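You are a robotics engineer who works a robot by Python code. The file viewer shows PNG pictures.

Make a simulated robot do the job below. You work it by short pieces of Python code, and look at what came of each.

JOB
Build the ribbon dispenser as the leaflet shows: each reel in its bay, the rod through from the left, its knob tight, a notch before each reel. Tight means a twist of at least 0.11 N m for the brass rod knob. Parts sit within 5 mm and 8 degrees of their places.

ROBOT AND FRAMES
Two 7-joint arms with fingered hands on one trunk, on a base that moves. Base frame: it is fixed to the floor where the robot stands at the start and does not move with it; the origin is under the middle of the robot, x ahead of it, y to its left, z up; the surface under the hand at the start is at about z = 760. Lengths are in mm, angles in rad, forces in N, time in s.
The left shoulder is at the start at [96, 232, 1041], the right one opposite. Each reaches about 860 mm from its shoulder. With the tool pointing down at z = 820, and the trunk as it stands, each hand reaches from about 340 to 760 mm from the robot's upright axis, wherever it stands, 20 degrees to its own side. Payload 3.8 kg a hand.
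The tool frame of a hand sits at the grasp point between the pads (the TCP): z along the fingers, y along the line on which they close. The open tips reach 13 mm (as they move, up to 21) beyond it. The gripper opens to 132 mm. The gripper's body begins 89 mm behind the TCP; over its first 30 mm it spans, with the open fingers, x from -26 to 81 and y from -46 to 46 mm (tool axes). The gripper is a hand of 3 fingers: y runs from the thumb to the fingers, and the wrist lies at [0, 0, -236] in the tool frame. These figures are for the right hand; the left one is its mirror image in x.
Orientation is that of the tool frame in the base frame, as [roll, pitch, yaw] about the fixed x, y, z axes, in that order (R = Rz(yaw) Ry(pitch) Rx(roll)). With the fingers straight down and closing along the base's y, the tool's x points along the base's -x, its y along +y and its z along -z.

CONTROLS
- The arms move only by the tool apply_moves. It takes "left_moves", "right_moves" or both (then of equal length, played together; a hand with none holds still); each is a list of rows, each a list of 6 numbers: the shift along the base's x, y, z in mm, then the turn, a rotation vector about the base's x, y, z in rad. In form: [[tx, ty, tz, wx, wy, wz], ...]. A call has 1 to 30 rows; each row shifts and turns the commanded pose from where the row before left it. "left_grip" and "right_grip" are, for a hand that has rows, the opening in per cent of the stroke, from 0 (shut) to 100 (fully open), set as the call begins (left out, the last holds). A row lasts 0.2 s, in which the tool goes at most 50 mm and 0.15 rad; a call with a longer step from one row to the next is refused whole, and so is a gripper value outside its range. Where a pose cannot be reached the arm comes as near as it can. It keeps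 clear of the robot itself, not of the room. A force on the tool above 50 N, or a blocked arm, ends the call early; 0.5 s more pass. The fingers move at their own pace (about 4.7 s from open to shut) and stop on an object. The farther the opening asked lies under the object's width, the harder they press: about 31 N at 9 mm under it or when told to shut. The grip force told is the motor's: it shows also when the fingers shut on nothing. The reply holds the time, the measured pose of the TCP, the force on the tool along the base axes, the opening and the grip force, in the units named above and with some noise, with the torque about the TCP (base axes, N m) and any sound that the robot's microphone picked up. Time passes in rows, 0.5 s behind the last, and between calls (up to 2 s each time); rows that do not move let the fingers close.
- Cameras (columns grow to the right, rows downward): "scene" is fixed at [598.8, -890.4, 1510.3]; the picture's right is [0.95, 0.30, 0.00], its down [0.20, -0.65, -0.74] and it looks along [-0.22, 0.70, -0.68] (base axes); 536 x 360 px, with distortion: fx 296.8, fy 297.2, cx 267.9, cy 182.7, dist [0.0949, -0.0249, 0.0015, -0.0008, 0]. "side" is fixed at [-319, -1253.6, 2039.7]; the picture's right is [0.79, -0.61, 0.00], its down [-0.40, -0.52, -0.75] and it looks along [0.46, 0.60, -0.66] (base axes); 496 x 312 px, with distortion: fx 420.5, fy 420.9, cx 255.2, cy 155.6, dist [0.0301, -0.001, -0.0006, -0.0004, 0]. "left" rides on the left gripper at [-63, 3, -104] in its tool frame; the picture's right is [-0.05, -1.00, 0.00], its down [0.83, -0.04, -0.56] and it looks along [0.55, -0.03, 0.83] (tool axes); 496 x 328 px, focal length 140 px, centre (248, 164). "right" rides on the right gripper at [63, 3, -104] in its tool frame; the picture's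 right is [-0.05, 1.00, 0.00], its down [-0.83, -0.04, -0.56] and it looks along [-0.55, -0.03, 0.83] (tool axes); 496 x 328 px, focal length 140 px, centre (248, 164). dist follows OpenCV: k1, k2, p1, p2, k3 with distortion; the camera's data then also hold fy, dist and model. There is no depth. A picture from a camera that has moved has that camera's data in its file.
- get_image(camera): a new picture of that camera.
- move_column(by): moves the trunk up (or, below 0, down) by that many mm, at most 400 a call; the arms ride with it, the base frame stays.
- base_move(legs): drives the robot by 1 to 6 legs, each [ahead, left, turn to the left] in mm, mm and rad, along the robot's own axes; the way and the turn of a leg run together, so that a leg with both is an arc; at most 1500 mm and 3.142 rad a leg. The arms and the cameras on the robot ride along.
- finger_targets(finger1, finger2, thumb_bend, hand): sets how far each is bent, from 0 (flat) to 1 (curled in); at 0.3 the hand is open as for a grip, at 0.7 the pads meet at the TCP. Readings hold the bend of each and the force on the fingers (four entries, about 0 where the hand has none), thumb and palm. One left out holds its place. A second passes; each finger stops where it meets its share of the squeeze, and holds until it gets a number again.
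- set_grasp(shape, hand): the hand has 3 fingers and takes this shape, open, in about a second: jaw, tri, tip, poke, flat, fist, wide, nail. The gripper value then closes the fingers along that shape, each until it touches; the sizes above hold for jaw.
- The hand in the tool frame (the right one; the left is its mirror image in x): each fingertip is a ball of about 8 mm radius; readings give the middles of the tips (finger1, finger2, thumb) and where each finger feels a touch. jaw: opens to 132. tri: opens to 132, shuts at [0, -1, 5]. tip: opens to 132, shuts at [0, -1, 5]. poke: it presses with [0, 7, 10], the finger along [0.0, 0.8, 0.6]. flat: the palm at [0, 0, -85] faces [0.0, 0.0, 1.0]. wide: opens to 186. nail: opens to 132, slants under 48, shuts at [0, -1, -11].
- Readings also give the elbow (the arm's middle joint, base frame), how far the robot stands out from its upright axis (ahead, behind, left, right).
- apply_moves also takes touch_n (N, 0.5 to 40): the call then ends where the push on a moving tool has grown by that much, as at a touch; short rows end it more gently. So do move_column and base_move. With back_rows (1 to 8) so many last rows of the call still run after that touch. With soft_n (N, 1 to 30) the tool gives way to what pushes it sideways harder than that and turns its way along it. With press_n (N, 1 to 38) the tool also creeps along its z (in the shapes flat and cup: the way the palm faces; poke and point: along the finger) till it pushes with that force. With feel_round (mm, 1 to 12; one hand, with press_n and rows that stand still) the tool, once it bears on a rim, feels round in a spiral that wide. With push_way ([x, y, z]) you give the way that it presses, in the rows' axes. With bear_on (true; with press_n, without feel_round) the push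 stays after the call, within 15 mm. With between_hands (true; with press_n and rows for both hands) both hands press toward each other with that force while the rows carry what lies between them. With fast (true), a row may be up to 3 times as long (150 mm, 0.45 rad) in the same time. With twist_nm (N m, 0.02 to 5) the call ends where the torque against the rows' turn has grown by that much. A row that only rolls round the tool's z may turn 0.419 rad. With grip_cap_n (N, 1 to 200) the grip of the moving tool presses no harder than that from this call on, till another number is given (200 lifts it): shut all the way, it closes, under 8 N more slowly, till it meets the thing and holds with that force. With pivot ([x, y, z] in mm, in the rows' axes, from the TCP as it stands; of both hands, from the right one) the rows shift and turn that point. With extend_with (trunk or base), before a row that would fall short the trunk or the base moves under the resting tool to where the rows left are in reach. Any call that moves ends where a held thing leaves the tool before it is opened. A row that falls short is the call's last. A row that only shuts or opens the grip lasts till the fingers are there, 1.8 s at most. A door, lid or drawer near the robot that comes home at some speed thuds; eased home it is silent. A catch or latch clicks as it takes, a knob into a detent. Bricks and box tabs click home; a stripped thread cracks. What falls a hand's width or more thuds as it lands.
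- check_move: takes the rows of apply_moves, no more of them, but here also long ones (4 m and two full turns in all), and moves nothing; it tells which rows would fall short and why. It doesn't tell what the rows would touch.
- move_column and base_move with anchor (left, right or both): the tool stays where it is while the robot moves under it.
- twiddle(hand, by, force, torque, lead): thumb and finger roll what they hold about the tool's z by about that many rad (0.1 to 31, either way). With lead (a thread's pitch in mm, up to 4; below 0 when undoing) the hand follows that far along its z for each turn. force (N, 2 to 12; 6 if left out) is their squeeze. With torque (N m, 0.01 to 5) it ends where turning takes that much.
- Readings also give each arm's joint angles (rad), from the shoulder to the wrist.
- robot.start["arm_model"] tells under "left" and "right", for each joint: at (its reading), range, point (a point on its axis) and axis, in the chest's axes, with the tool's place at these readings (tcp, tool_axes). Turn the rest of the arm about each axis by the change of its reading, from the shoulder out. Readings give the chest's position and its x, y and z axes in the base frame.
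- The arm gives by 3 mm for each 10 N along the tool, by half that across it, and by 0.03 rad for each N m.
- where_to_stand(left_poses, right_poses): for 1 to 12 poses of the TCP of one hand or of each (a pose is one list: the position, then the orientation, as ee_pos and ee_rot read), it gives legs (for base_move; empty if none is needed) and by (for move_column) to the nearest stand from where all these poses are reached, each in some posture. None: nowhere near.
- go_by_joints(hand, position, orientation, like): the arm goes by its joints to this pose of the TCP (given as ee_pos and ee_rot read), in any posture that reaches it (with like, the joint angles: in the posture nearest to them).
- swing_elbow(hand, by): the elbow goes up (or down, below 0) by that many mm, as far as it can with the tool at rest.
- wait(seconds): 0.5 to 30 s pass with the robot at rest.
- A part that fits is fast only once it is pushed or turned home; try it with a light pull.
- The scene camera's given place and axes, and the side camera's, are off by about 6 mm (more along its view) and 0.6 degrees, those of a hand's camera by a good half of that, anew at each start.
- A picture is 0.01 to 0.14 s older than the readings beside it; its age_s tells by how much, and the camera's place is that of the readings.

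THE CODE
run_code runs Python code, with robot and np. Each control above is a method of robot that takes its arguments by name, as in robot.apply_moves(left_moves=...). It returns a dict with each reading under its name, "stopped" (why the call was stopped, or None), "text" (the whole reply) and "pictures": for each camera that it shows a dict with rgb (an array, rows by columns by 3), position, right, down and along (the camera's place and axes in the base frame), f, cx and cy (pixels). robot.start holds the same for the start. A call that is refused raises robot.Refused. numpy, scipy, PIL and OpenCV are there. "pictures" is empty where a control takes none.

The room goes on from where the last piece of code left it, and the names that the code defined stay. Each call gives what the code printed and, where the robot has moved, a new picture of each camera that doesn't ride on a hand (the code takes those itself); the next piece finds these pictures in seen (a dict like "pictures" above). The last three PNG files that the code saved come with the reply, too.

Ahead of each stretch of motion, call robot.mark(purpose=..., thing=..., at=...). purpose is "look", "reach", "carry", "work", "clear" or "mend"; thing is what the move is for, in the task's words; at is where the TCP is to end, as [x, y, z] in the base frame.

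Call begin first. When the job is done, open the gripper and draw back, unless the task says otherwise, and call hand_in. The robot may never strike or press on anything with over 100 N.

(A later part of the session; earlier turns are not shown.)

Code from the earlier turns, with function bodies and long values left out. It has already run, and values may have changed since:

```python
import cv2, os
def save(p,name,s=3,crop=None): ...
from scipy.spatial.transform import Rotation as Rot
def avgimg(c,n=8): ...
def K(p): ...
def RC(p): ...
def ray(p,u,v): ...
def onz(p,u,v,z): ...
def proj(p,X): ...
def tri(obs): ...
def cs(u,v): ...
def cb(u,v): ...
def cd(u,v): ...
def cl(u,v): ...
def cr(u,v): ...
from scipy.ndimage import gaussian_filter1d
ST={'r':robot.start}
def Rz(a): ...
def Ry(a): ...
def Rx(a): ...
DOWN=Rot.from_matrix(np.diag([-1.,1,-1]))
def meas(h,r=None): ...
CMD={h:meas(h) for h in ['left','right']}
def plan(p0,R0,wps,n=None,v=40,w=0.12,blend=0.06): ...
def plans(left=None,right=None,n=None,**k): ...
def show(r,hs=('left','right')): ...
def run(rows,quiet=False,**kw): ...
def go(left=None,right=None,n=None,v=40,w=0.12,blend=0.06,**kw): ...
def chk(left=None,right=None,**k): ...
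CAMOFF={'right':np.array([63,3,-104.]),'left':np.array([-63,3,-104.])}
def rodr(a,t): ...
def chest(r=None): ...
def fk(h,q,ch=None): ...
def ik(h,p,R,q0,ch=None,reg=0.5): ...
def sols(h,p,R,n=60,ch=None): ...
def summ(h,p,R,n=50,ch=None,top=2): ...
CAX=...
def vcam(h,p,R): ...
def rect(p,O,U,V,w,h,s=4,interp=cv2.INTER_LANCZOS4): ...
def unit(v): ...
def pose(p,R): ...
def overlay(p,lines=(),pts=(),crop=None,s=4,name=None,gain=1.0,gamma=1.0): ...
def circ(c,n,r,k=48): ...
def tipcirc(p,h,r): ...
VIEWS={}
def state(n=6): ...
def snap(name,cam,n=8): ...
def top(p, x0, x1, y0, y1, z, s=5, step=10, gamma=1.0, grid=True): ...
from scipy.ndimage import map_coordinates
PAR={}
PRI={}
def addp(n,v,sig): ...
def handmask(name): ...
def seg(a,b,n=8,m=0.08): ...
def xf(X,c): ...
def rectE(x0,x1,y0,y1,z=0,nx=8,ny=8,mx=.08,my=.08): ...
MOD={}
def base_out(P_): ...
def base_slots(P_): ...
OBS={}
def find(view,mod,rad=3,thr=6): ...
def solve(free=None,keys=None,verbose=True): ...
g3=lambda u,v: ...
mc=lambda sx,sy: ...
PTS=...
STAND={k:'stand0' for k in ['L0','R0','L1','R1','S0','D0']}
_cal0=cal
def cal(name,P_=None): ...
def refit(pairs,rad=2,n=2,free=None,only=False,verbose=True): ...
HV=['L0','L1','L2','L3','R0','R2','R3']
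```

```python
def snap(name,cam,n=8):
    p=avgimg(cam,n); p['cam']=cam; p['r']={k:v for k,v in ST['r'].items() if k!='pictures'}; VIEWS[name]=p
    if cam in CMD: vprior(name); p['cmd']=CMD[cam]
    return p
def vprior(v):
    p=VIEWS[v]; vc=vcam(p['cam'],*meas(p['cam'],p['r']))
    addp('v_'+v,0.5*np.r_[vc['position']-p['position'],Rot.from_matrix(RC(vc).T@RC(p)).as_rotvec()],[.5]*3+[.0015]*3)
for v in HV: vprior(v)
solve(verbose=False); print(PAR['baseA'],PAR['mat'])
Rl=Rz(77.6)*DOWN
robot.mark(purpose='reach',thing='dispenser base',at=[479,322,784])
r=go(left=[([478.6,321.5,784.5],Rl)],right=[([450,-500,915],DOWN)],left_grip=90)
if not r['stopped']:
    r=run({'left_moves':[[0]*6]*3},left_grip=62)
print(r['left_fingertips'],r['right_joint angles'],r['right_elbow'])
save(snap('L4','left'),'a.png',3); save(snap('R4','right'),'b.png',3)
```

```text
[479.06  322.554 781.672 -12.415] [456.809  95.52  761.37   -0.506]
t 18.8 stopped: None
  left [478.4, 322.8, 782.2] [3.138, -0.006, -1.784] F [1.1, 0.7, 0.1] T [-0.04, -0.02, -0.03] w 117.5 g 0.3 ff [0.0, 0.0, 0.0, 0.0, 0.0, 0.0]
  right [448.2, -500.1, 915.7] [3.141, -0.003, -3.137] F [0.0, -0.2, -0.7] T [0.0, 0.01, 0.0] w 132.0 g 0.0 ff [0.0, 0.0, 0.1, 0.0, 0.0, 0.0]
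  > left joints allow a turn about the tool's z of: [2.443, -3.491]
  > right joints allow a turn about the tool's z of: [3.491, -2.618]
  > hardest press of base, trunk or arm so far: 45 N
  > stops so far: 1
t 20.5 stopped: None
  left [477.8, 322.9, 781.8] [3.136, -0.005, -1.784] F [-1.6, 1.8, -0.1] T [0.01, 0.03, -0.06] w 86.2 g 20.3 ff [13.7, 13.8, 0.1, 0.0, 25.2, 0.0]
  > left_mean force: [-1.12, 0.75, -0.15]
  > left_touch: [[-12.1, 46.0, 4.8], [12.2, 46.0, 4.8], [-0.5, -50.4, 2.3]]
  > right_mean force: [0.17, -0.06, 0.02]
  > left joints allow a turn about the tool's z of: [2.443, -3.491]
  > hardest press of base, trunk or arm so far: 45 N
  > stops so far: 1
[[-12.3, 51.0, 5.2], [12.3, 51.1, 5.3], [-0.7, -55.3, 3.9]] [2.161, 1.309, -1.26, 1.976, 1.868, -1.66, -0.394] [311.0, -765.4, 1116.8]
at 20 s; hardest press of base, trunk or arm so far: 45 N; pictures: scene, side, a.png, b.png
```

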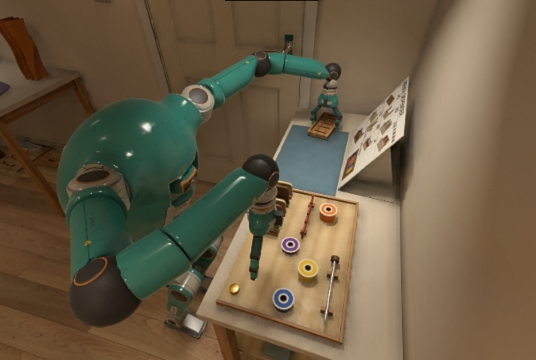

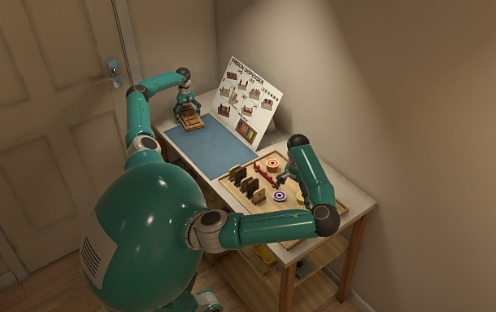

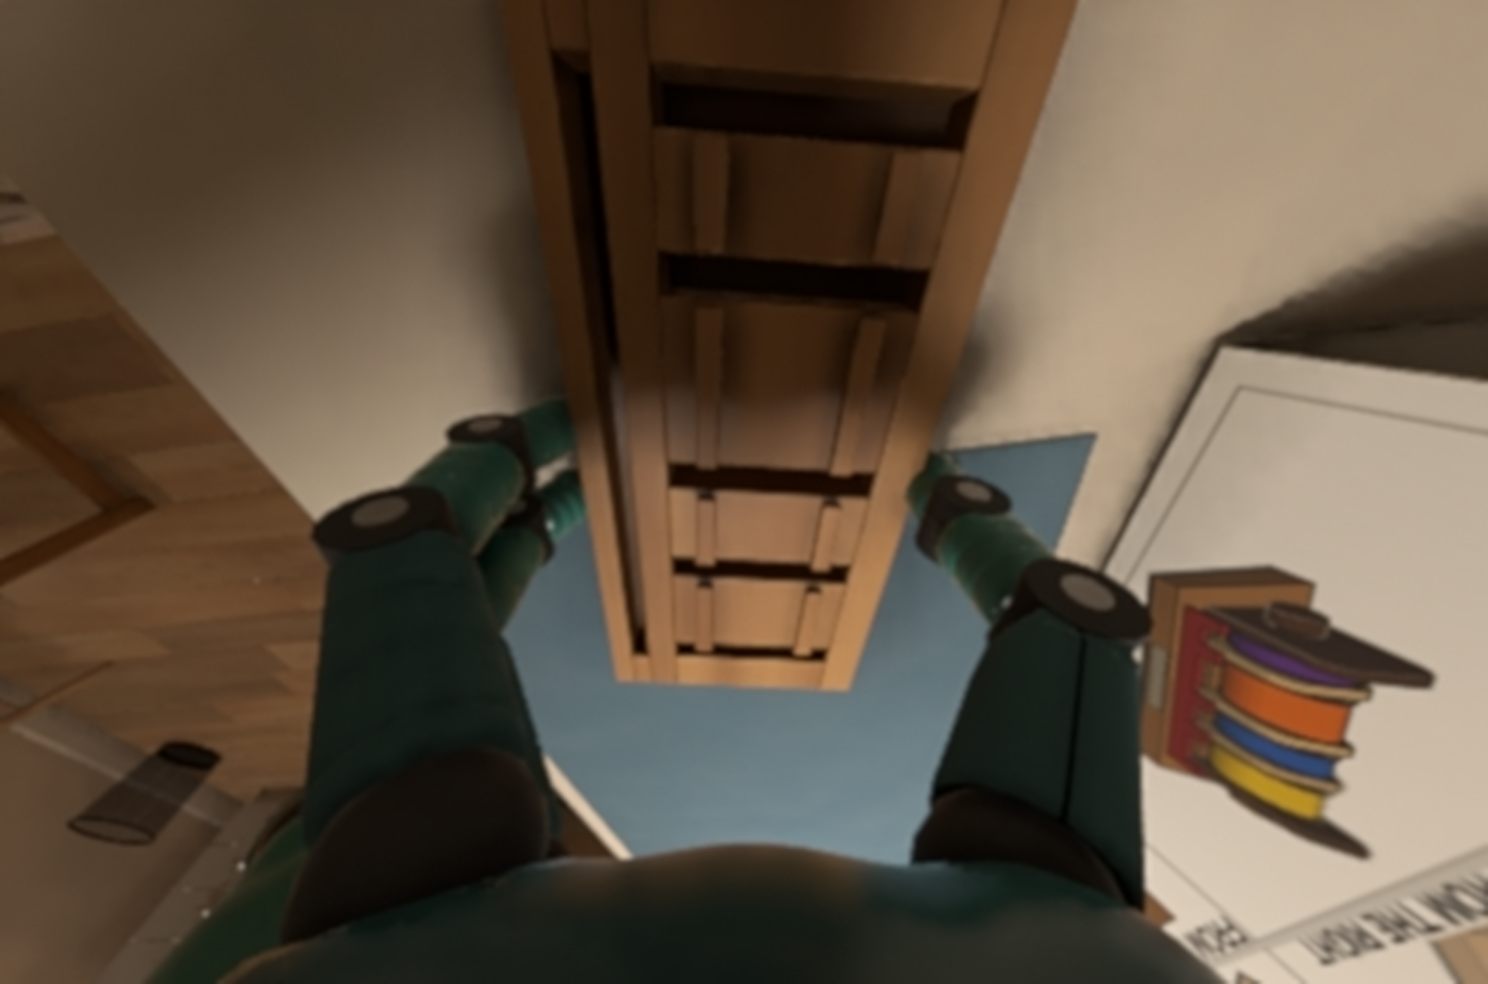

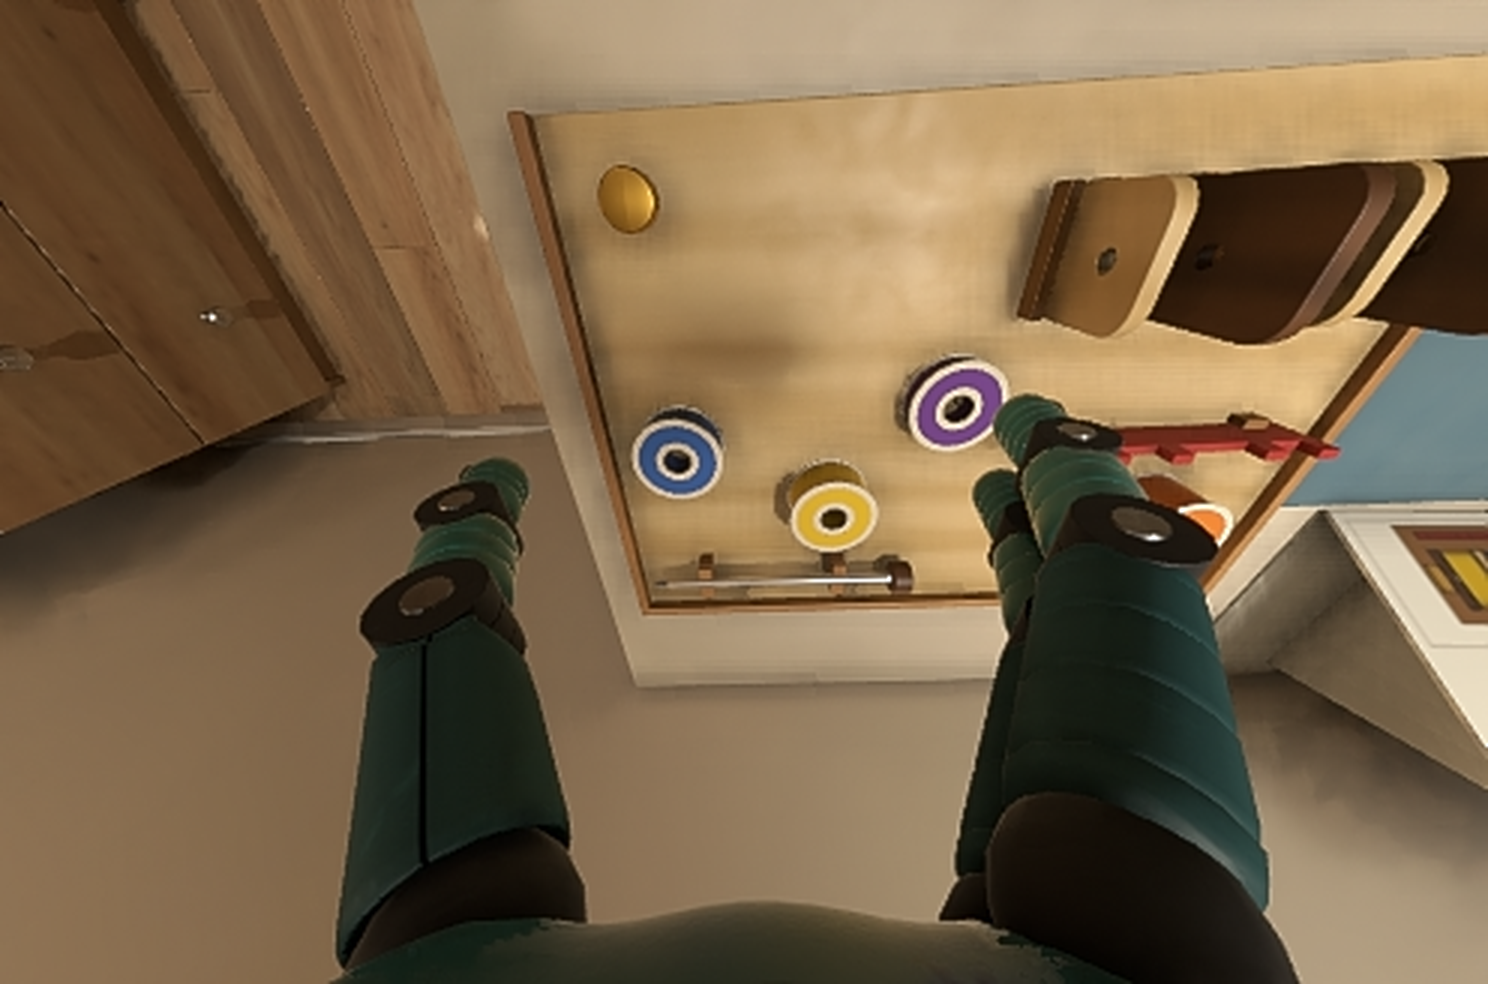

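```python
Rb=Rz(90)*DOWN
robot.mark(purpose='carry',thing='dispenser base',at=[447,100,784])
p,_=CMD['left']
W=dict(left=[(p+[0,-5,35],Rl),([447,105,820],Rb),([447,100,792],Rb)],right=[([400,-680,930],DOWN)])
t=robot.check_move(**plans(**W,v=30))['text']; print(t)
if t.startswith('every'):
    r=go(**W,v=30)
    print(r['left_fingertips'],r['left_joint angles'],r['right_joint angles'],r['right_elbow'])
    save(snap('L5','left'),'a.png',3)
```

```text
every row is in reach
left fingertips at the last pose, as now bent (base frame): [[396.0, 113.0, 786.0], [396.0, 89.0, 786.0], [502.0, 101.0, 787.0]]
right fingertips at the last pose, as now bent (base frame): [[388.0, -605.0, 925.0], [412.0, -605.0, 925.0], [400.0, -754.0, 926.0]]
t 23.4 stopped: None
  left [447.1, 101.5, 790.6] [3.139, -0.003, -1.567] F [-0.1, 1.0, -7.0] T [0.01, 0.02, 0.01] w 87.2 g 17.9 ff [8.5, 8.4, 0.0, 0.0, 16.8, 0.1]
  right [400.4, -677.3, 929.0] [3.141, -0.003, -3.137] F [0.4, 0.1, -0.5] T [-0.01, 0.01, 0.03] w 132.0 g 0.1 ff [0.0, 0.0, 0.0, 0.0, 0.1, 0.0]
  > left_touch: [[-12.0, 46.2, 4.8], [12.3, 45.8, 4.7], [-0.5, -50.0, 2.3]]
  > left joints allow a turn about the tool's z of: [3.491, -2.443]
  > right joints allow a turn about the tool's z of: [3.84, -2.094]
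  > hardest press of base, trunk or arm so far: 45 N
  > stops so far: 1
[[-12.3, 51.0, 6.1], [12.3, 51.1, 5.3], [-0.2, -56.1, 4.3]] [1.712, 1.778, -1.323, 1.887, -1.412, 1.33, 0.518] [2.009, 1.859, -1.18, 2.063, 1.927, -1.681, -0.857] [159.1, -851.5, 1121.7]
at 23 s; hardest press of base, trunk or arm so far: 45 N; pictures: scene, side, a.png
```

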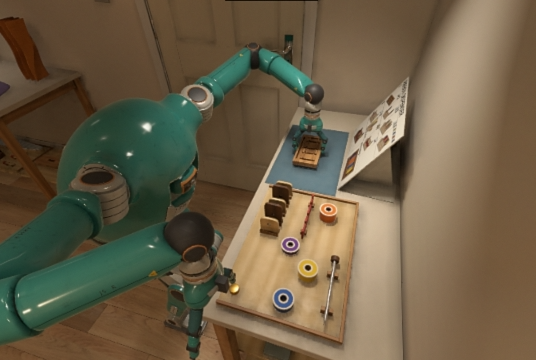

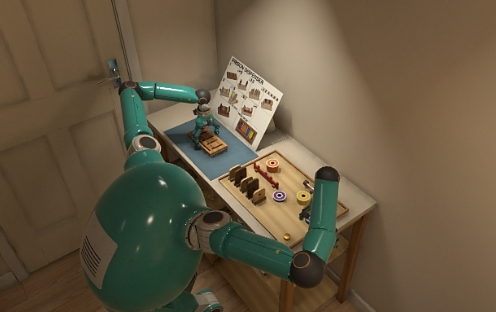

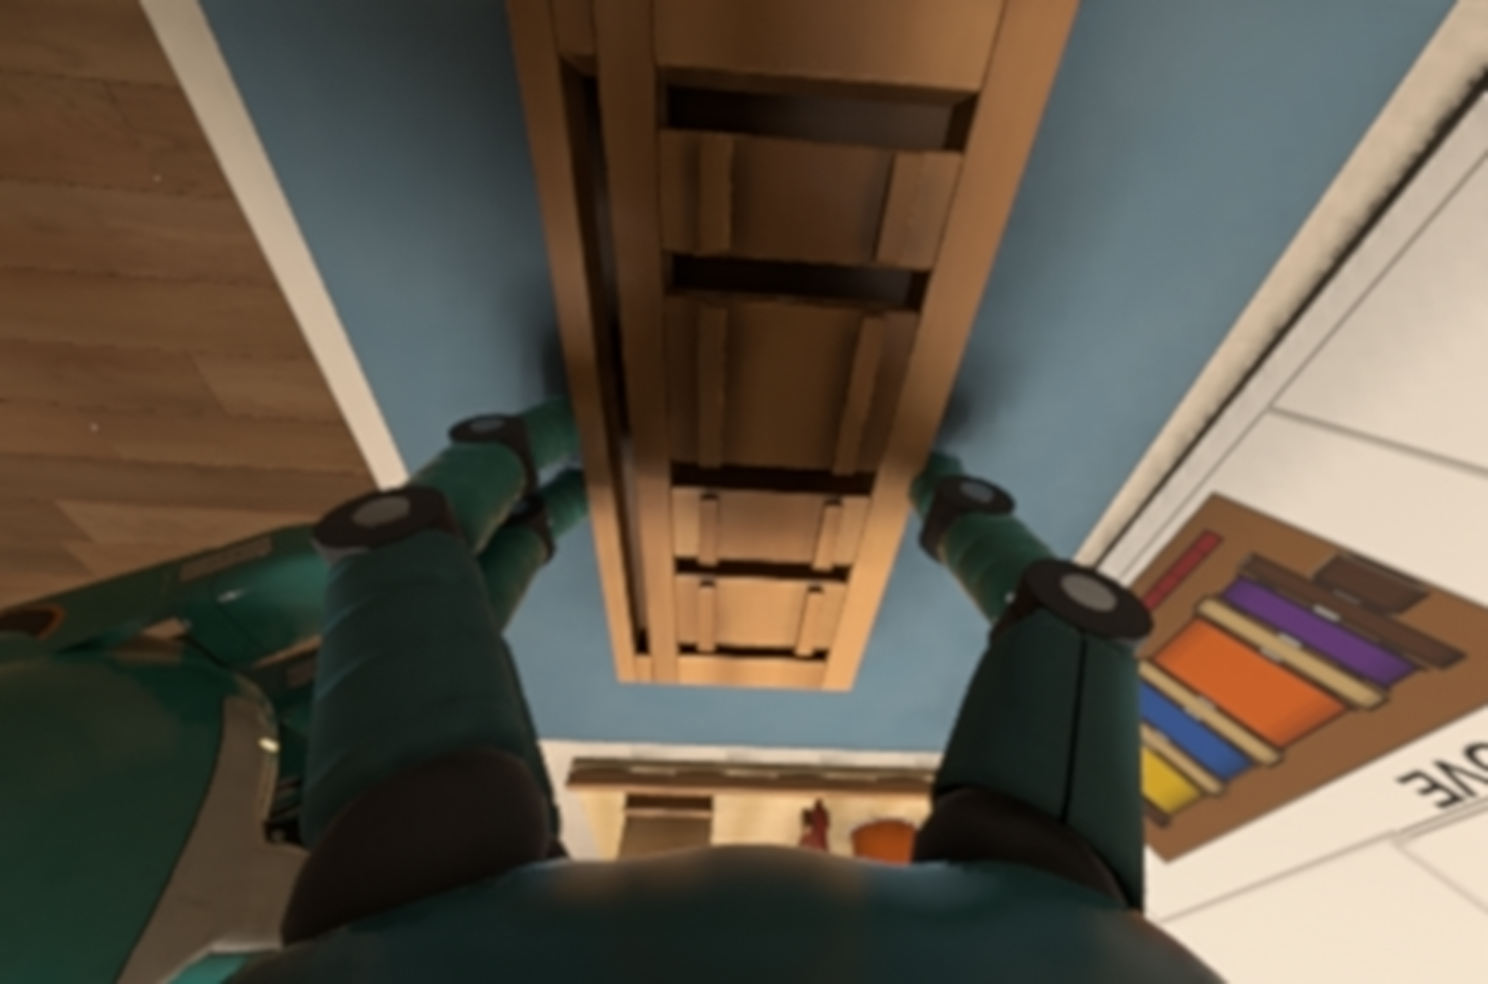

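```python
r=run({'left_moves':[[0,0,-2,0,0,0]]*6},touch_n=6)
robot.mark(purpose='clear',thing='dispenser base',at=[447,100,783])
r=run({'left_moves':[[0]*6]},left_grip=85)
snap('L6','left');snap('R5','right')
for n_,o in dict(p5hole=[('R3',643,203),('R4',1107,260),('S0',(205+448/7)*3,(170+378/7)*3)],p4hole=[('R4',1208,257),('L0',(290+658/8)*3,728/8*3)],p2hole=[('R3',941,187),('R4',1424,245),('L0',(290+378/8)*3,710/8*3)],p1hole=[('R3',1050,182),('R0',(140+1331/8)*3,(100+371/8)*3),('L0',(290+242/8)*3,690/8*3),('L2',826,768)],
   knob=[('R3',143,141),('R4',625,199)],rodtip=[('R4',655,585),('R3',378,566),('S0',(205+838/7)*3,(170+1070/7)*3)],rodhead=[('R4',901,576),('R3',624,555),('R2',182,76)],combL=[('R3',975,421),('R4',1330,453),('L0',(290+418/8)*3,212/8*3)],combR=[('R3',686,432),('L0',(290+1022/8)*3,272/8*3),('R0',(140+876/8)*3,(100+617/8)*3)]).items():
    print(n_,*tri([(cal(v),*g3(a,b)) for v,a,b in o]))
save(np.vstack([top(cal('R3'),370,460,-360,-150,z,7) for z in (835,855)]),'a.png',1)
save(VIEWS['R5'],'b.png',3)
```

```text
t 25.2 stopped: stopped in row 6 (left hand): the force on the tool changed by as much as was asked; the commanded pose now lies on the row's line, as far along as the tool got
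  left [446.9, 101.1, 782.3] [3.136, -0.004, -1.567] F [-0.4, -0.5, -4.6] T [0.02, 0.13, 0.02] w 87.1 g 17.6 ff [8.4, 8.4, 0.0, 0.1, 17.1, 0.1]
  > left_touch: [[-11.6, 44.4, 4.8], [12.4, 46.1, 5.0], [0.0, -50.0, 1.6]]
  > left joints allow a turn about the tool's z of: [3.491, -2.443]
  > hardest press of base, trunk or arm so far: 45 N
  > stops so far: 1
  > stopped in row 6 (left hand): the force on the tool changed by as much as was asked; the commanded pose now lies on the row's line, as far along as the tool got
t 26.6 stopped: None
  left [447.0, 101.1, 782.2] [3.141, -0.004, -1.569] F [-0.4, 0.7, -0.2] T [-0.03, 0.01, -0.02] w 111.6 g 0.1 ff [0.0, 0.0, 0.0, 0.1, 0.0, 0.0]
  > left_mean force: [0.12, 0.19, -1.23]
  > right_mean force: [-0.03, -0.03, 0.16]
  > left joints allow a turn about the tool's z of: [3.491, -2.443]
  > hardest press of base, trunk or arm so far: 45 N
  > stops so far: 1
p5hole [ 410.027 -339.957  804.926] [array([-0.5, -0.4]), array([ 1.1, -0.8]), array([0.4, 0.3])]
p4hole [ 411.656 -299.683  807.041] [array([ 0.1, -0.1]), array([ 0. , -0.1])]
p2hole [ 411.626 -215.533  807.449] [array([ 2.6, -0.4]), array([-2.9, -0.1]), array([ 0.8, -0.1])]
p1hole [ 413.262 -174.483  807.138] [array([0.7, 0.6]), array([ 0.4, -0.5]), array([1. , 0.5]), array([ 0.3, -0.5])]
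knob [ 376.923 -553.082  784.701] [array([0.1, 0.2]), array([-0. , -0.2])]
rodtip [ 617.148 -577.655  791.931] [array([0.7, 0.6]), array([0.1, 0. ]), array([-0.8,  0.7])]
rodhead [ 617.4   -395.011  788.863] [array([-0.2,  0.2]), array([ 0.5, -0.2]), array([-1. , -0.2])]
combL [ 515.417 -179.329  806.767] [array([ 0.1, -0.2]), array([-0.5,  0.9]), array([-0.4,  0.8])]
combR [ 514.843 -335.449  805.597] [array([-0.1,  0. ]), array([-0.3,  0.2]), array([-0. ,  0.1])]
at 27 s; hardest press of base, trunk or arm so far: 45 N; pictures: scene, side, a.png, b.png
```

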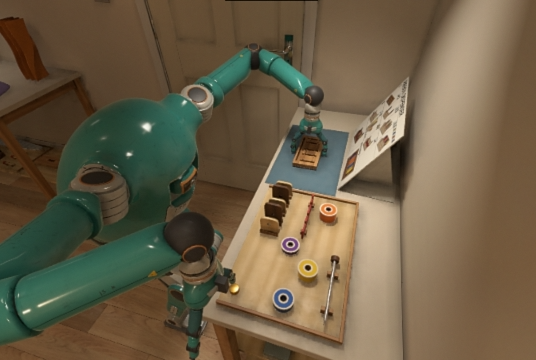

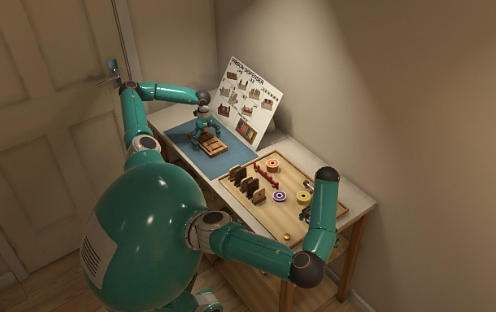

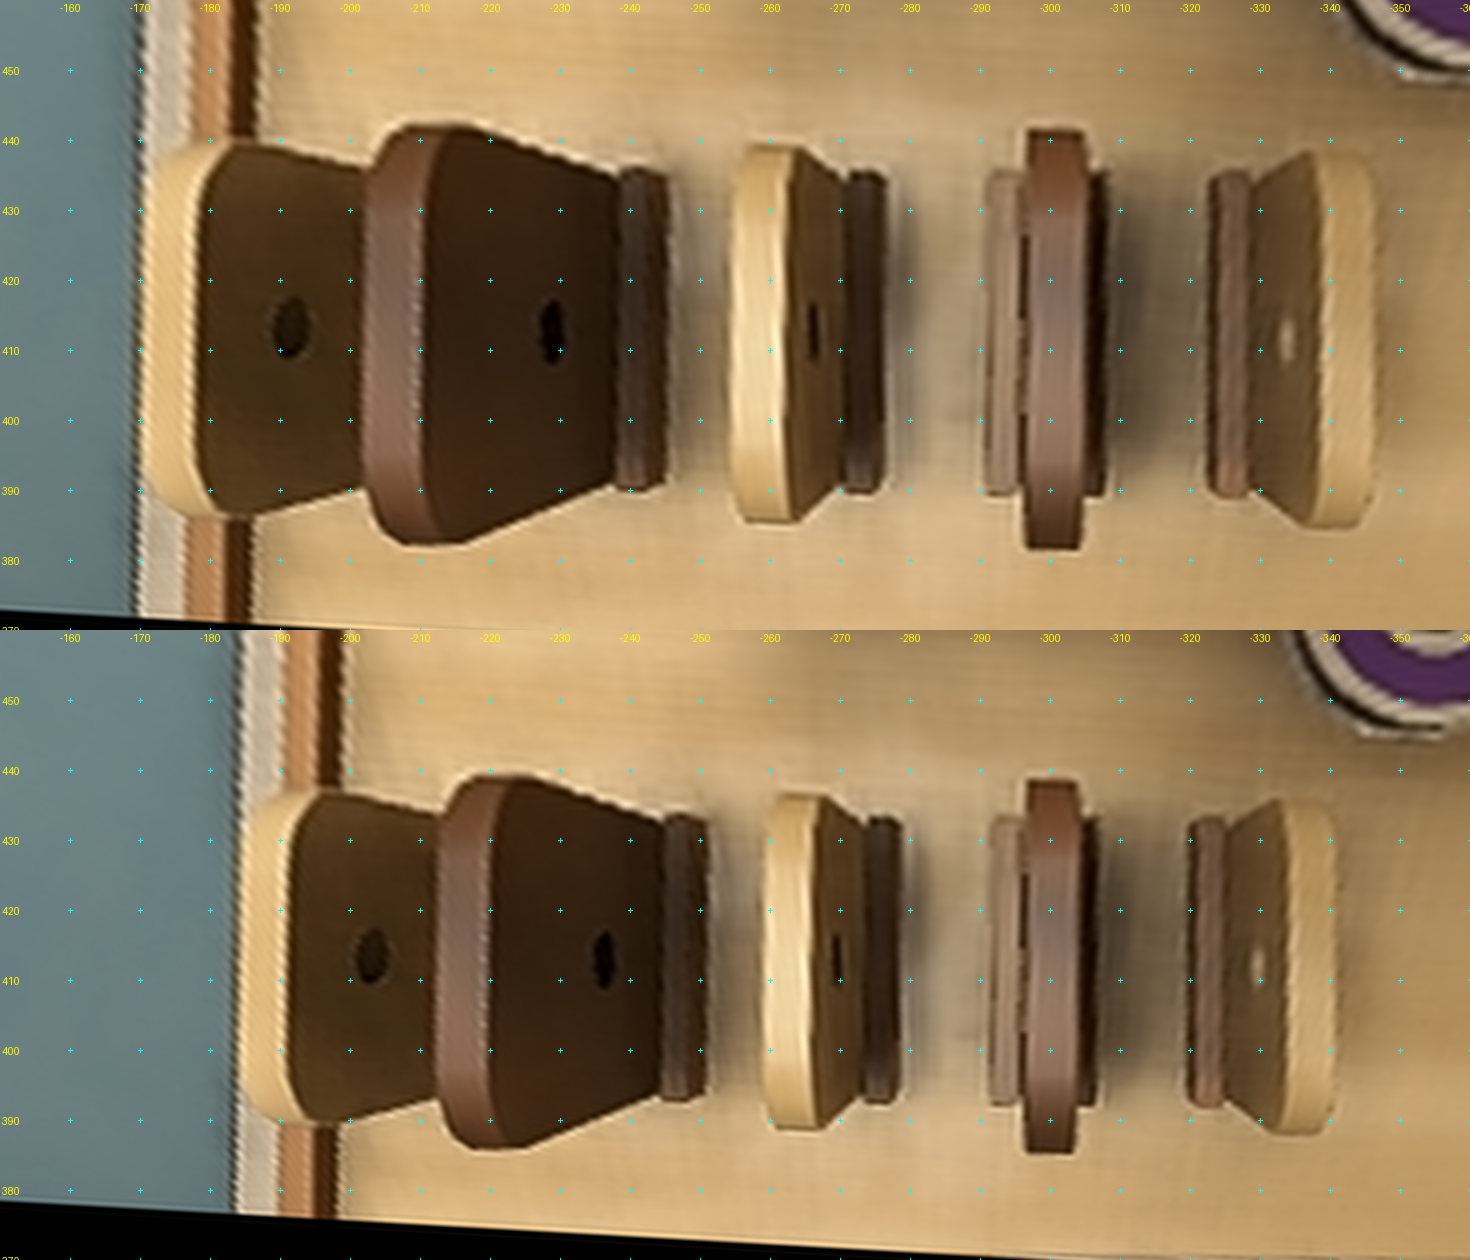

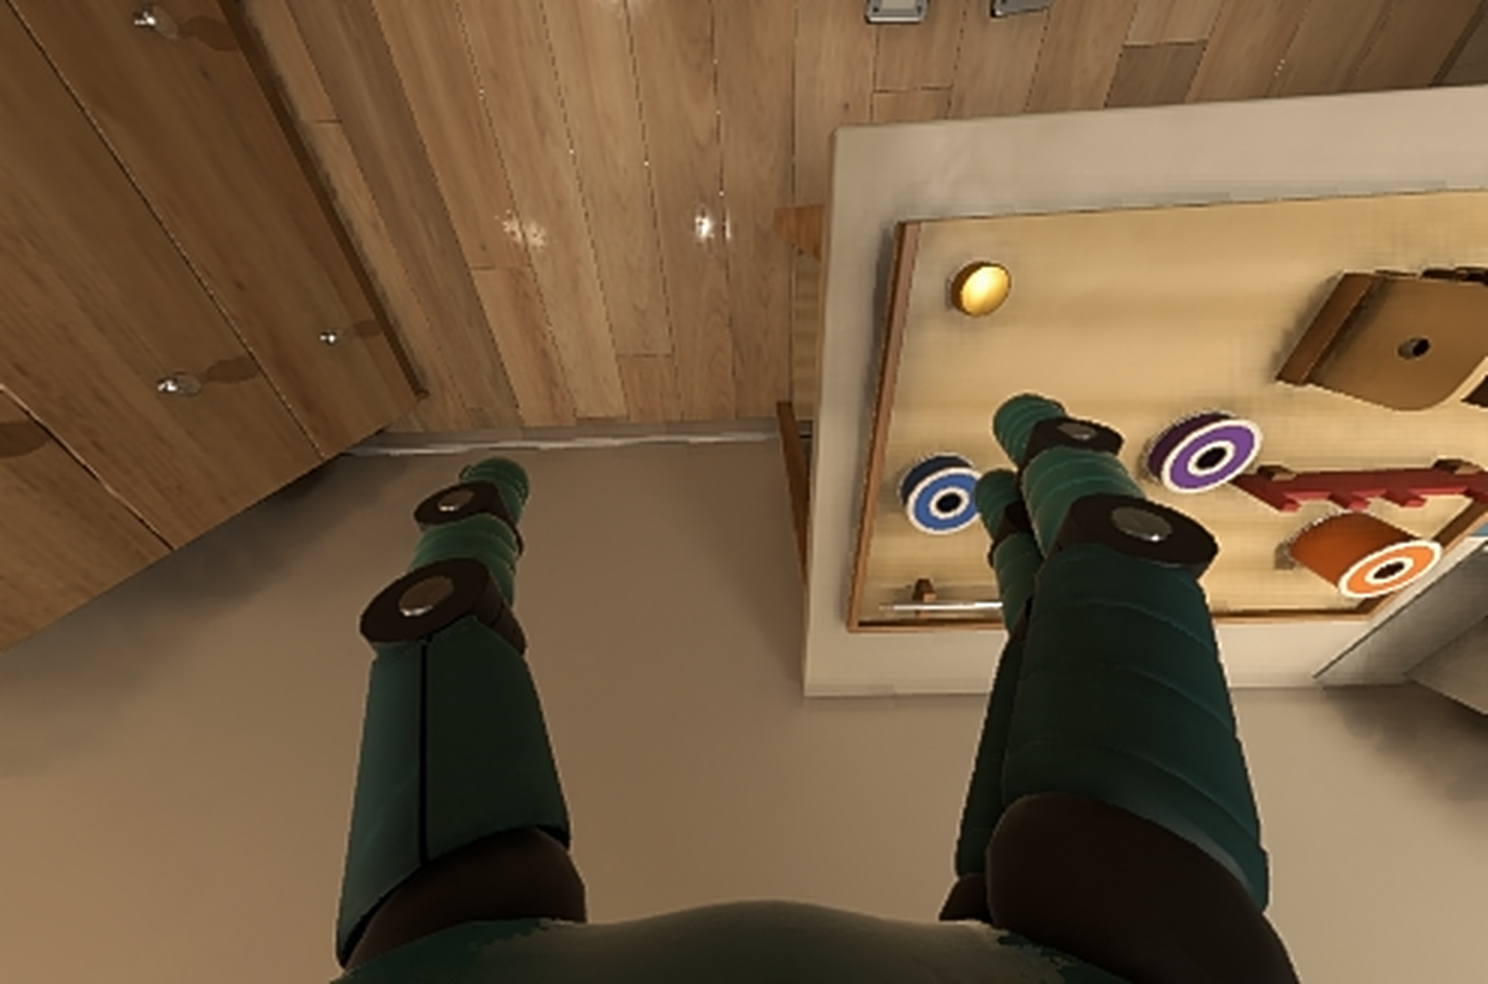

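```python
robot.mark(purpose='reach',thing='left end plate',at=[440,70,890])
r=go(left=[([447,100,830],Rb),([440,70,890],Rb)],blend=0.12)
snap('L7','left')
r=robot.set_grasp(shape='tip',hand='left'); ST['r']=r; show(r,['left']); print(r['left_fingertips'],r['left_bend'])
save(snap('L8','left'),'a.png',3)
addp('base',[448,101,781.6,0],[5,5,3,2]); MOD['base']=lambda P_:[xf(e,P_['base']) for e in base_out(P_)+base_slots(P_)]
refit([(v,m) for v in['L6','L7','L8'] for m in['base','mat']],rad=3,free=['base'],only=True)
refit([(v,m) for v in['R4','R5'] for m in ['orange','purple','yellow','blue','mat']],rad=1.5,verbose=2)
```

```text
t 27.9 stopped: None
  left [440.2, 71.0, 889.5] [-3.136, 0.005, -1.575] F [0.0, 0.2, 0.1] T [0.01, -0.02, 0.0] w 111.7 g 0.1 ff [0.0, 0.0, 0.0, 0.1, 0.0, 0.0]
  > left joints allow a turn about the tool's z of: [3.491, -2.269]
  > hardest press of base, trunk or arm so far: 45 N
  > stops so far: 1
t 28.8 stopped: None
  left [439.9, 71.1, 889.8] [-3.137, 0.005, -1.575] F [-0.6, -0.4, 0.6] T [-0.02, 0.01, 0.02] w 132.0 g 0.0 ff [0.0, 0.0, 0.0, 0.0, 0.0, 0.0]
  > hardest press of base, trunk or arm so far: 45 N
  > stops so far: 1
[[-11.7, 74.0, 5.0], [12.3, 73.8, 5.4], [0.0, -75.3, 3.5]] [0.3, 0.3, 0.3]
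L6/base:126:0.32 L6/mat:34:0.40 L7/base:130:0.21 L7/mat:52:0.25 L8/base:130:0.40 L8/mat:62:0.40
base [449.37, 101.5, 782.9, 0.03] +- [0.04, 0.05, 0.09, 0.04]
L1/baseA:129:0.13 L2/baseA:120:0.15 L3/baseA:137:0.19 L0/mat:60:0.09 L1/mat:82:0.09 L2/mat:82:0.08 L3/mat:84:0.09 R0/mat:67:0.11 R2/mat:14:0.14 R3/mat:22:0.07 S0/mat:99:0.10 L0/baseA:119:0.23 L0/purple:36:0.34 L0/yellow:22:0.23 L0/blue:6:0.08 R0/orange:35:0.24 R0/purple:36:0.19 R0/yellow:32:0.31 R0/blue:33:0.23 R2/orange:14:0.09 R3/orange:36:0.09 R3/purple:36:0.20 R3/yellow:4:0.05 R3/blue:36:0.13 S0/orange:36:0.24 S0/purple:36:0.22 S0/yellow:33:0.09 S0/blue:36:0.06 Tleft/tipleft:30:0.18 Tright/tipright:30:0.17 L6/base:126:0.14 L6/mat:34:0.08 L7/base:130:0.15 L7/mat:52:0.07 L8/base:130:0.11 L8/mat:62:0.08 R4/purple:29:0.14 R4/yellow:36:0.08 R4/blue:36:0.10 R4/mat:19:0.22 R5/orange:34:0.11 R5/purple:17:0.07 R5/blue:21:0.09 R5/mat:3:0.69
cam_left [-0.624, -0.856, -0.4168, -0.0004, 0.006, -0.0026] +- [0.297, 0.366, 0.512, 0.001, 0.001, 0.001]
cam_right [-2.3811, -2.2303, 2.1885, -0.0003, -0.0077, 0.001] +- [0.306, 0.408, 0.494, 0.002, 0.001, 0.001]
cam_scene [-7.3422, -3.6867, -15.7534, 0.0004, -0.0097, 0.0173] +- [2.525, 2.064, 1.834, 0.002, 0.002, 0.003]
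cam_side [0.7425, 0.4044, -5.8964, -0.0034, -0.0002, -0.0022] +- [5.621, 5.685, 9.038, 0.003, 0.003, 0.005]
pp [-0.44, -0.64] +- [0.16, 0.21]
mat [456.93, 95.61, 761.41, -0.49] +- [0.32, 0.32, 0.58, 0.06]
matd [132.26, 214.76] +- [0.16, 0.19]
based [48.41, 102.07] +- [0.1, 0.21]
slots [79.65, 50.66, -0.52, -35.6, -79.38] +- [0.18, 0.14, 0.13, 0.16, 0.23]
slotd [5.95, 29.42, 4.15, -37.27, 3.4, 84.36] +- [0.07, 0.08, 0.04, 0.09, 0.05, 0.19]
baseA [479.32, 322.92, 782.71, -12.39] +- [0.37, 0.39, 0.64, 0.08]
reeld [8.06, 10.5, 23.4, 26.5] +- [0.09, 3.0, 0.06, 3.0]
orange [574.48, -229.93, 808.3] +- [0.46, 0.41, 0.69]
purple [487.3, -379.89, 786.25] +- [0.43, 0.39, 0.62]
yellow [553.39, -450.02, 800.45] +- [0.52, 0.45, 0.68]
blue [510.41, -546.7, 792.65] +- [0.55, 0.47, 0.7]
v_L1 [-0.59, 0.56, 0.6, 0.0, -0.0, 0.0] +- [0.43, 0.41, 0.3, 0.0, 0.0, 0.0]
v_L2 [-0.41, 0.22, -0.04, 0.0, -0.0, -0.0] +- [0.36, 0.34, 0.29, 0.0, 0.0, 0.0]
v_L3 [0.69, -0.39, -0.74, -0.0, -0.0, -0.0] +- [0.34, 0.33, 0.29, 0.0, 0.0, 0.0]
v_L0 [-0.43, -0.39, 0.76, -0.0, 0.0, 0.0] +- [0.43, 0.43, 0.32, 0.0, 0.0, 0.0]
v_R0 [0.46, -0.48, -0.07, -0.0, -0.0, -0.0] +- [0.45, 0.44, 0.4, 0.0, 0.0, 0.0]
v_R2 [0.17, 0.18, -0.41, 0.0, -0.0, -0.0] +- [0.43, 0.4, 0.47, 0.0, 0.0, 0.0]
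v_R3 [-0.1, 0.73, -0.23, -0.0, 0.0, 0.0] +- [0.37, 0.36, 0.33, 0.0, 0.0, 0.0]
v_Tleft [-0.02, 0.01, 0.02, -0.0, -0.0, -0.0] +- [0.15, 0.15, 0.15, 0.0, 0.0, 0.0]
v_Tright [0.04, -0.03, -0.02, 0.0, 0.0, -0.0] +- [0.15, 0.15, 0.15, 0.0, 0.0, 0.0]
tipr [7.31] +- [0.27]
stand0 [0.06, 1.4, -0.0] +- [0.5, 0.47, 0.0]
v_L4 [0.35, 0.12, -0.49, -0.0, 0.0, -0.0] +- [0.5, 0.5, 0.5, 0.0, 0.0, 0.0]
v_R4 [0.05, -0.6, -0.04, 0.0, -0.0, 0.0] +- [0.38, 0.38, 0.37, 0.0, 0.0, 0.0]
v_L5 [0.18, 0.43, 0.41, 0.0, 0.0, 0.0] +- [0.5, 0.5, 0.5, 0.0, 0.0, 0.0]
v_L6 [0.35, 0.2, -1.04, -0.0, 0.0, -0.0] +- [0.28, 0.29, 0.27, 0.0, 0.0, 0.0]
v_R5 [0.11, 1.4, -1.01, 0.0, 0.0, 0.0] +- [0.43, 0.44, 0.44, 0.0, 0.0, 0.0]
v_L7 [0.06, 1.01, 0.08, 0.0, 0.0, -0.0] +- [0.32, 0.33, 0.26, 0.0, 0.0, 0.0]
v_L8 [-1.41, 0.28, -0.18, 0.0, 0.0, 0.0] +- [0.32, 0.33, 0.26, 0.0, 0.0, 0.0]
base [449.15, 101.89, 783.04, 0.03] +- [0.3, 0.35, 0.61, 0.08]
at 29 s; hardest press of base, trunk or arm so far: 45 N; pictures: scene, side, a.png
```

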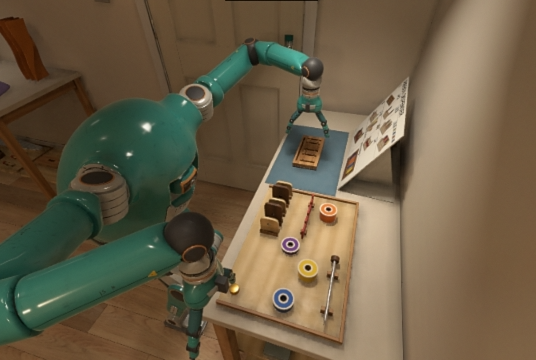

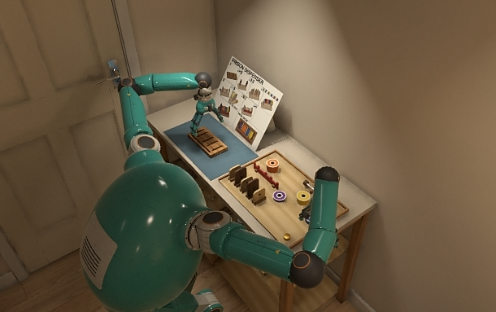

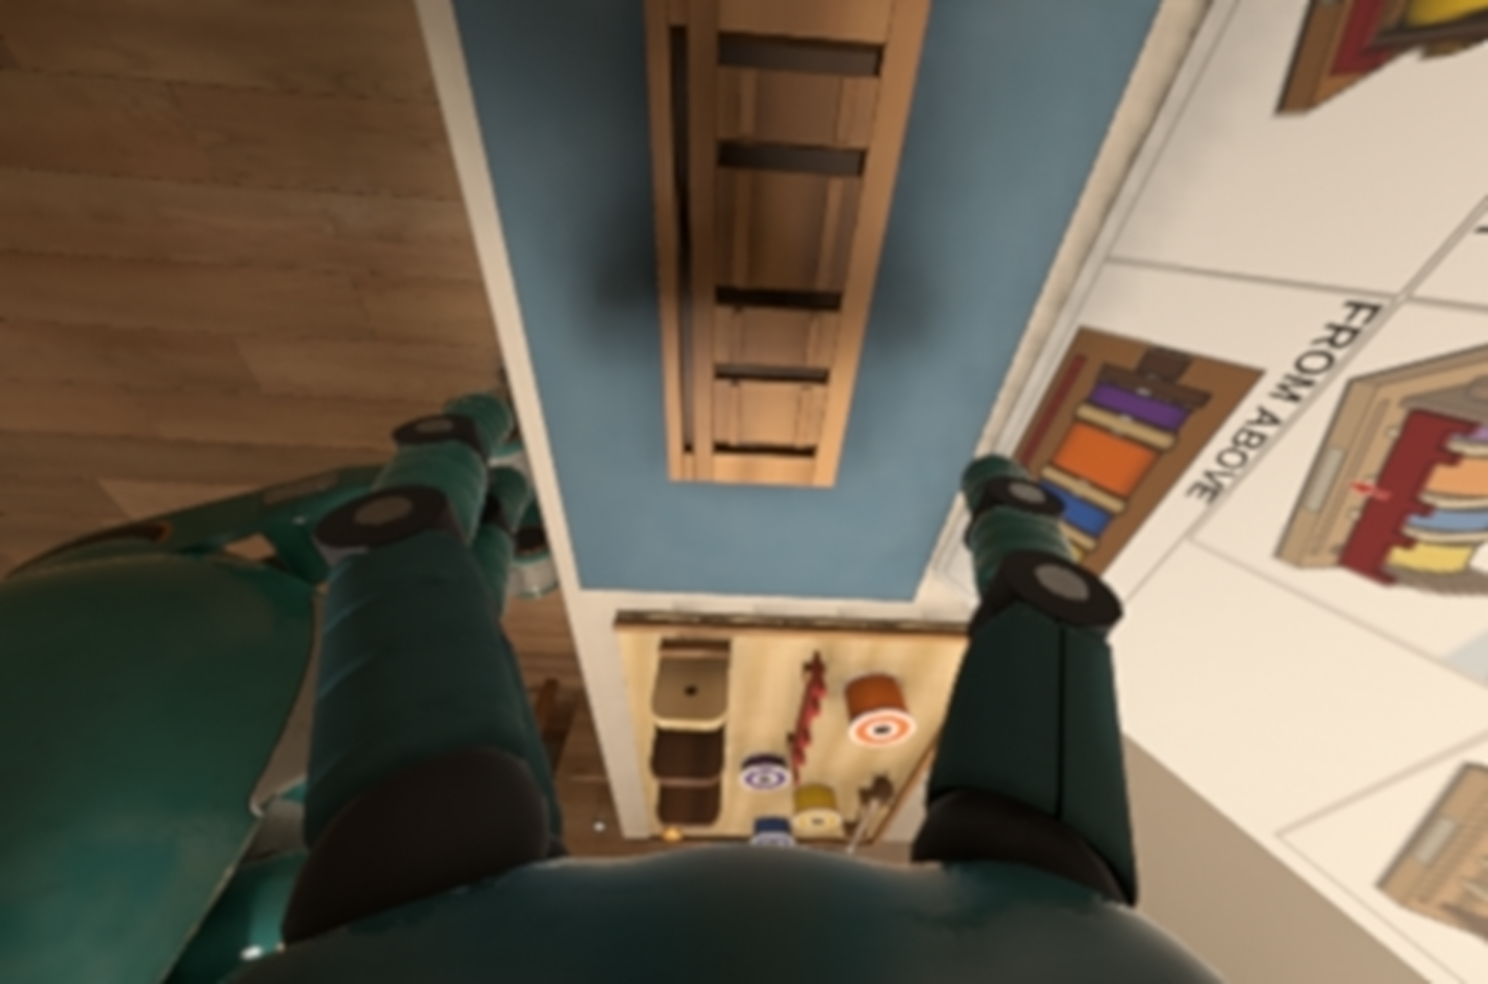

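```python
def vprior(v):
    p=VIEWS[v]; vc=vcam(p['cam'],*meas(p['cam'],p['r']))
    addp('v_'+v,np.r_[0.8*(vc['position']-p['position']),0.5*Rot.from_matrix(RC(vc).T@RC(p)).as_rotvec()],[.4]*3+[.0015]*3)
for v in ['L6','L7','L8','R4','R5']:
    p=VIEWS[v]; vc=vcam(p['cam'],*meas(p['cam'],p['r']))
    print(v,'tcp-cam',(vc['position']-p['position']).round(2),(Rot.from_matrix(RC(vc).T@RC(p)).as_rotvec()*1000).round(1),' BA',PAR['v_'+v][:3].round(2),(PAR['v_'+v][3:]*1000).round(1))
robot.mark(purpose='reach',thing='left end plate',at=[412,-212,880])
W=dict(left=[([412,-212,885],Rb)])
t=robot.check_move(**plans(**W))['text']; print(t)
if t.startswith('every'):
    r=go(**W,left_grip=54)
    print(r['left_fingertips'],r['left_bend'],r['left_joint angles'])
    save(snap('L9','left'),'a.png',3); save(snap('S9','scene'),'b.png',8,(230,110,350,240))
```

```text
L6 tcp-cam [ 0.78  0.16 -1.14] [-2.1  2.5 -1.8]  BA [ 0.35  0.2  -1.04] [-1.4  1.1 -0.9]
L7 tcp-cam [ 0.01  1.75 -0.3 ] [ 2.7  0.8 -0.4]  BA [0.06 1.01 0.08] [ 1.2  1.2 -0.3]
L8 tcp-cam [-2.09  0.95  0.11] [ 2.7 -0.3  1. ]  BA [-1.41  0.28 -0.18] [0.5 0.6 0.3]
R4 tcp-cam [-0.34 -0.5  -1.23] [ 0.2  0.2 -0.4]  BA [ 0.05 -0.6  -0.04] [ 1.7 -0.5  0.2]
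R5 tcp-cam [ 0.26  2.37 -1.73] [1.4 2.7 1.2]  BA [ 0.11  1.4  -1.01] [1.  1.6 0.3]
every row is in reach
left fingertips at the last pose, as now bent (base frame): [[338.0, -199.0, 880.0], [338.0, -223.0, 880.0], [487.0, -212.0, 881.0]]
t 30.9 stopped: None
  left [413.6, -210.9, 886.6] [-3.137, 0.006, -1.575] F [-0.1, -0.2, -1.5] T [0.0, 0.04, 0.03] w 71.5 g 0.1 ff [0.0, 0.1, 0.0, 0.0, 0.0, 0.0]
  > left joints allow a turn about the tool's z of: [4.363, -1.571]
  > hardest press of base, trunk or arm so far: 45 N
  > stops so far: 1
[[-11.6, 43.0, 4.6], [11.9, 42.3, 5.5], [0.1, -45.1, 3.8]] [0.49, 0.49, 0.49] [2.108, 1.098, -1.203, 2.07, -1.34, 1.644, 1.459]
at 31 s; hardest press of base, trunk or arm so far: 45 N; pictures: scene, side, a.png, b.png
```

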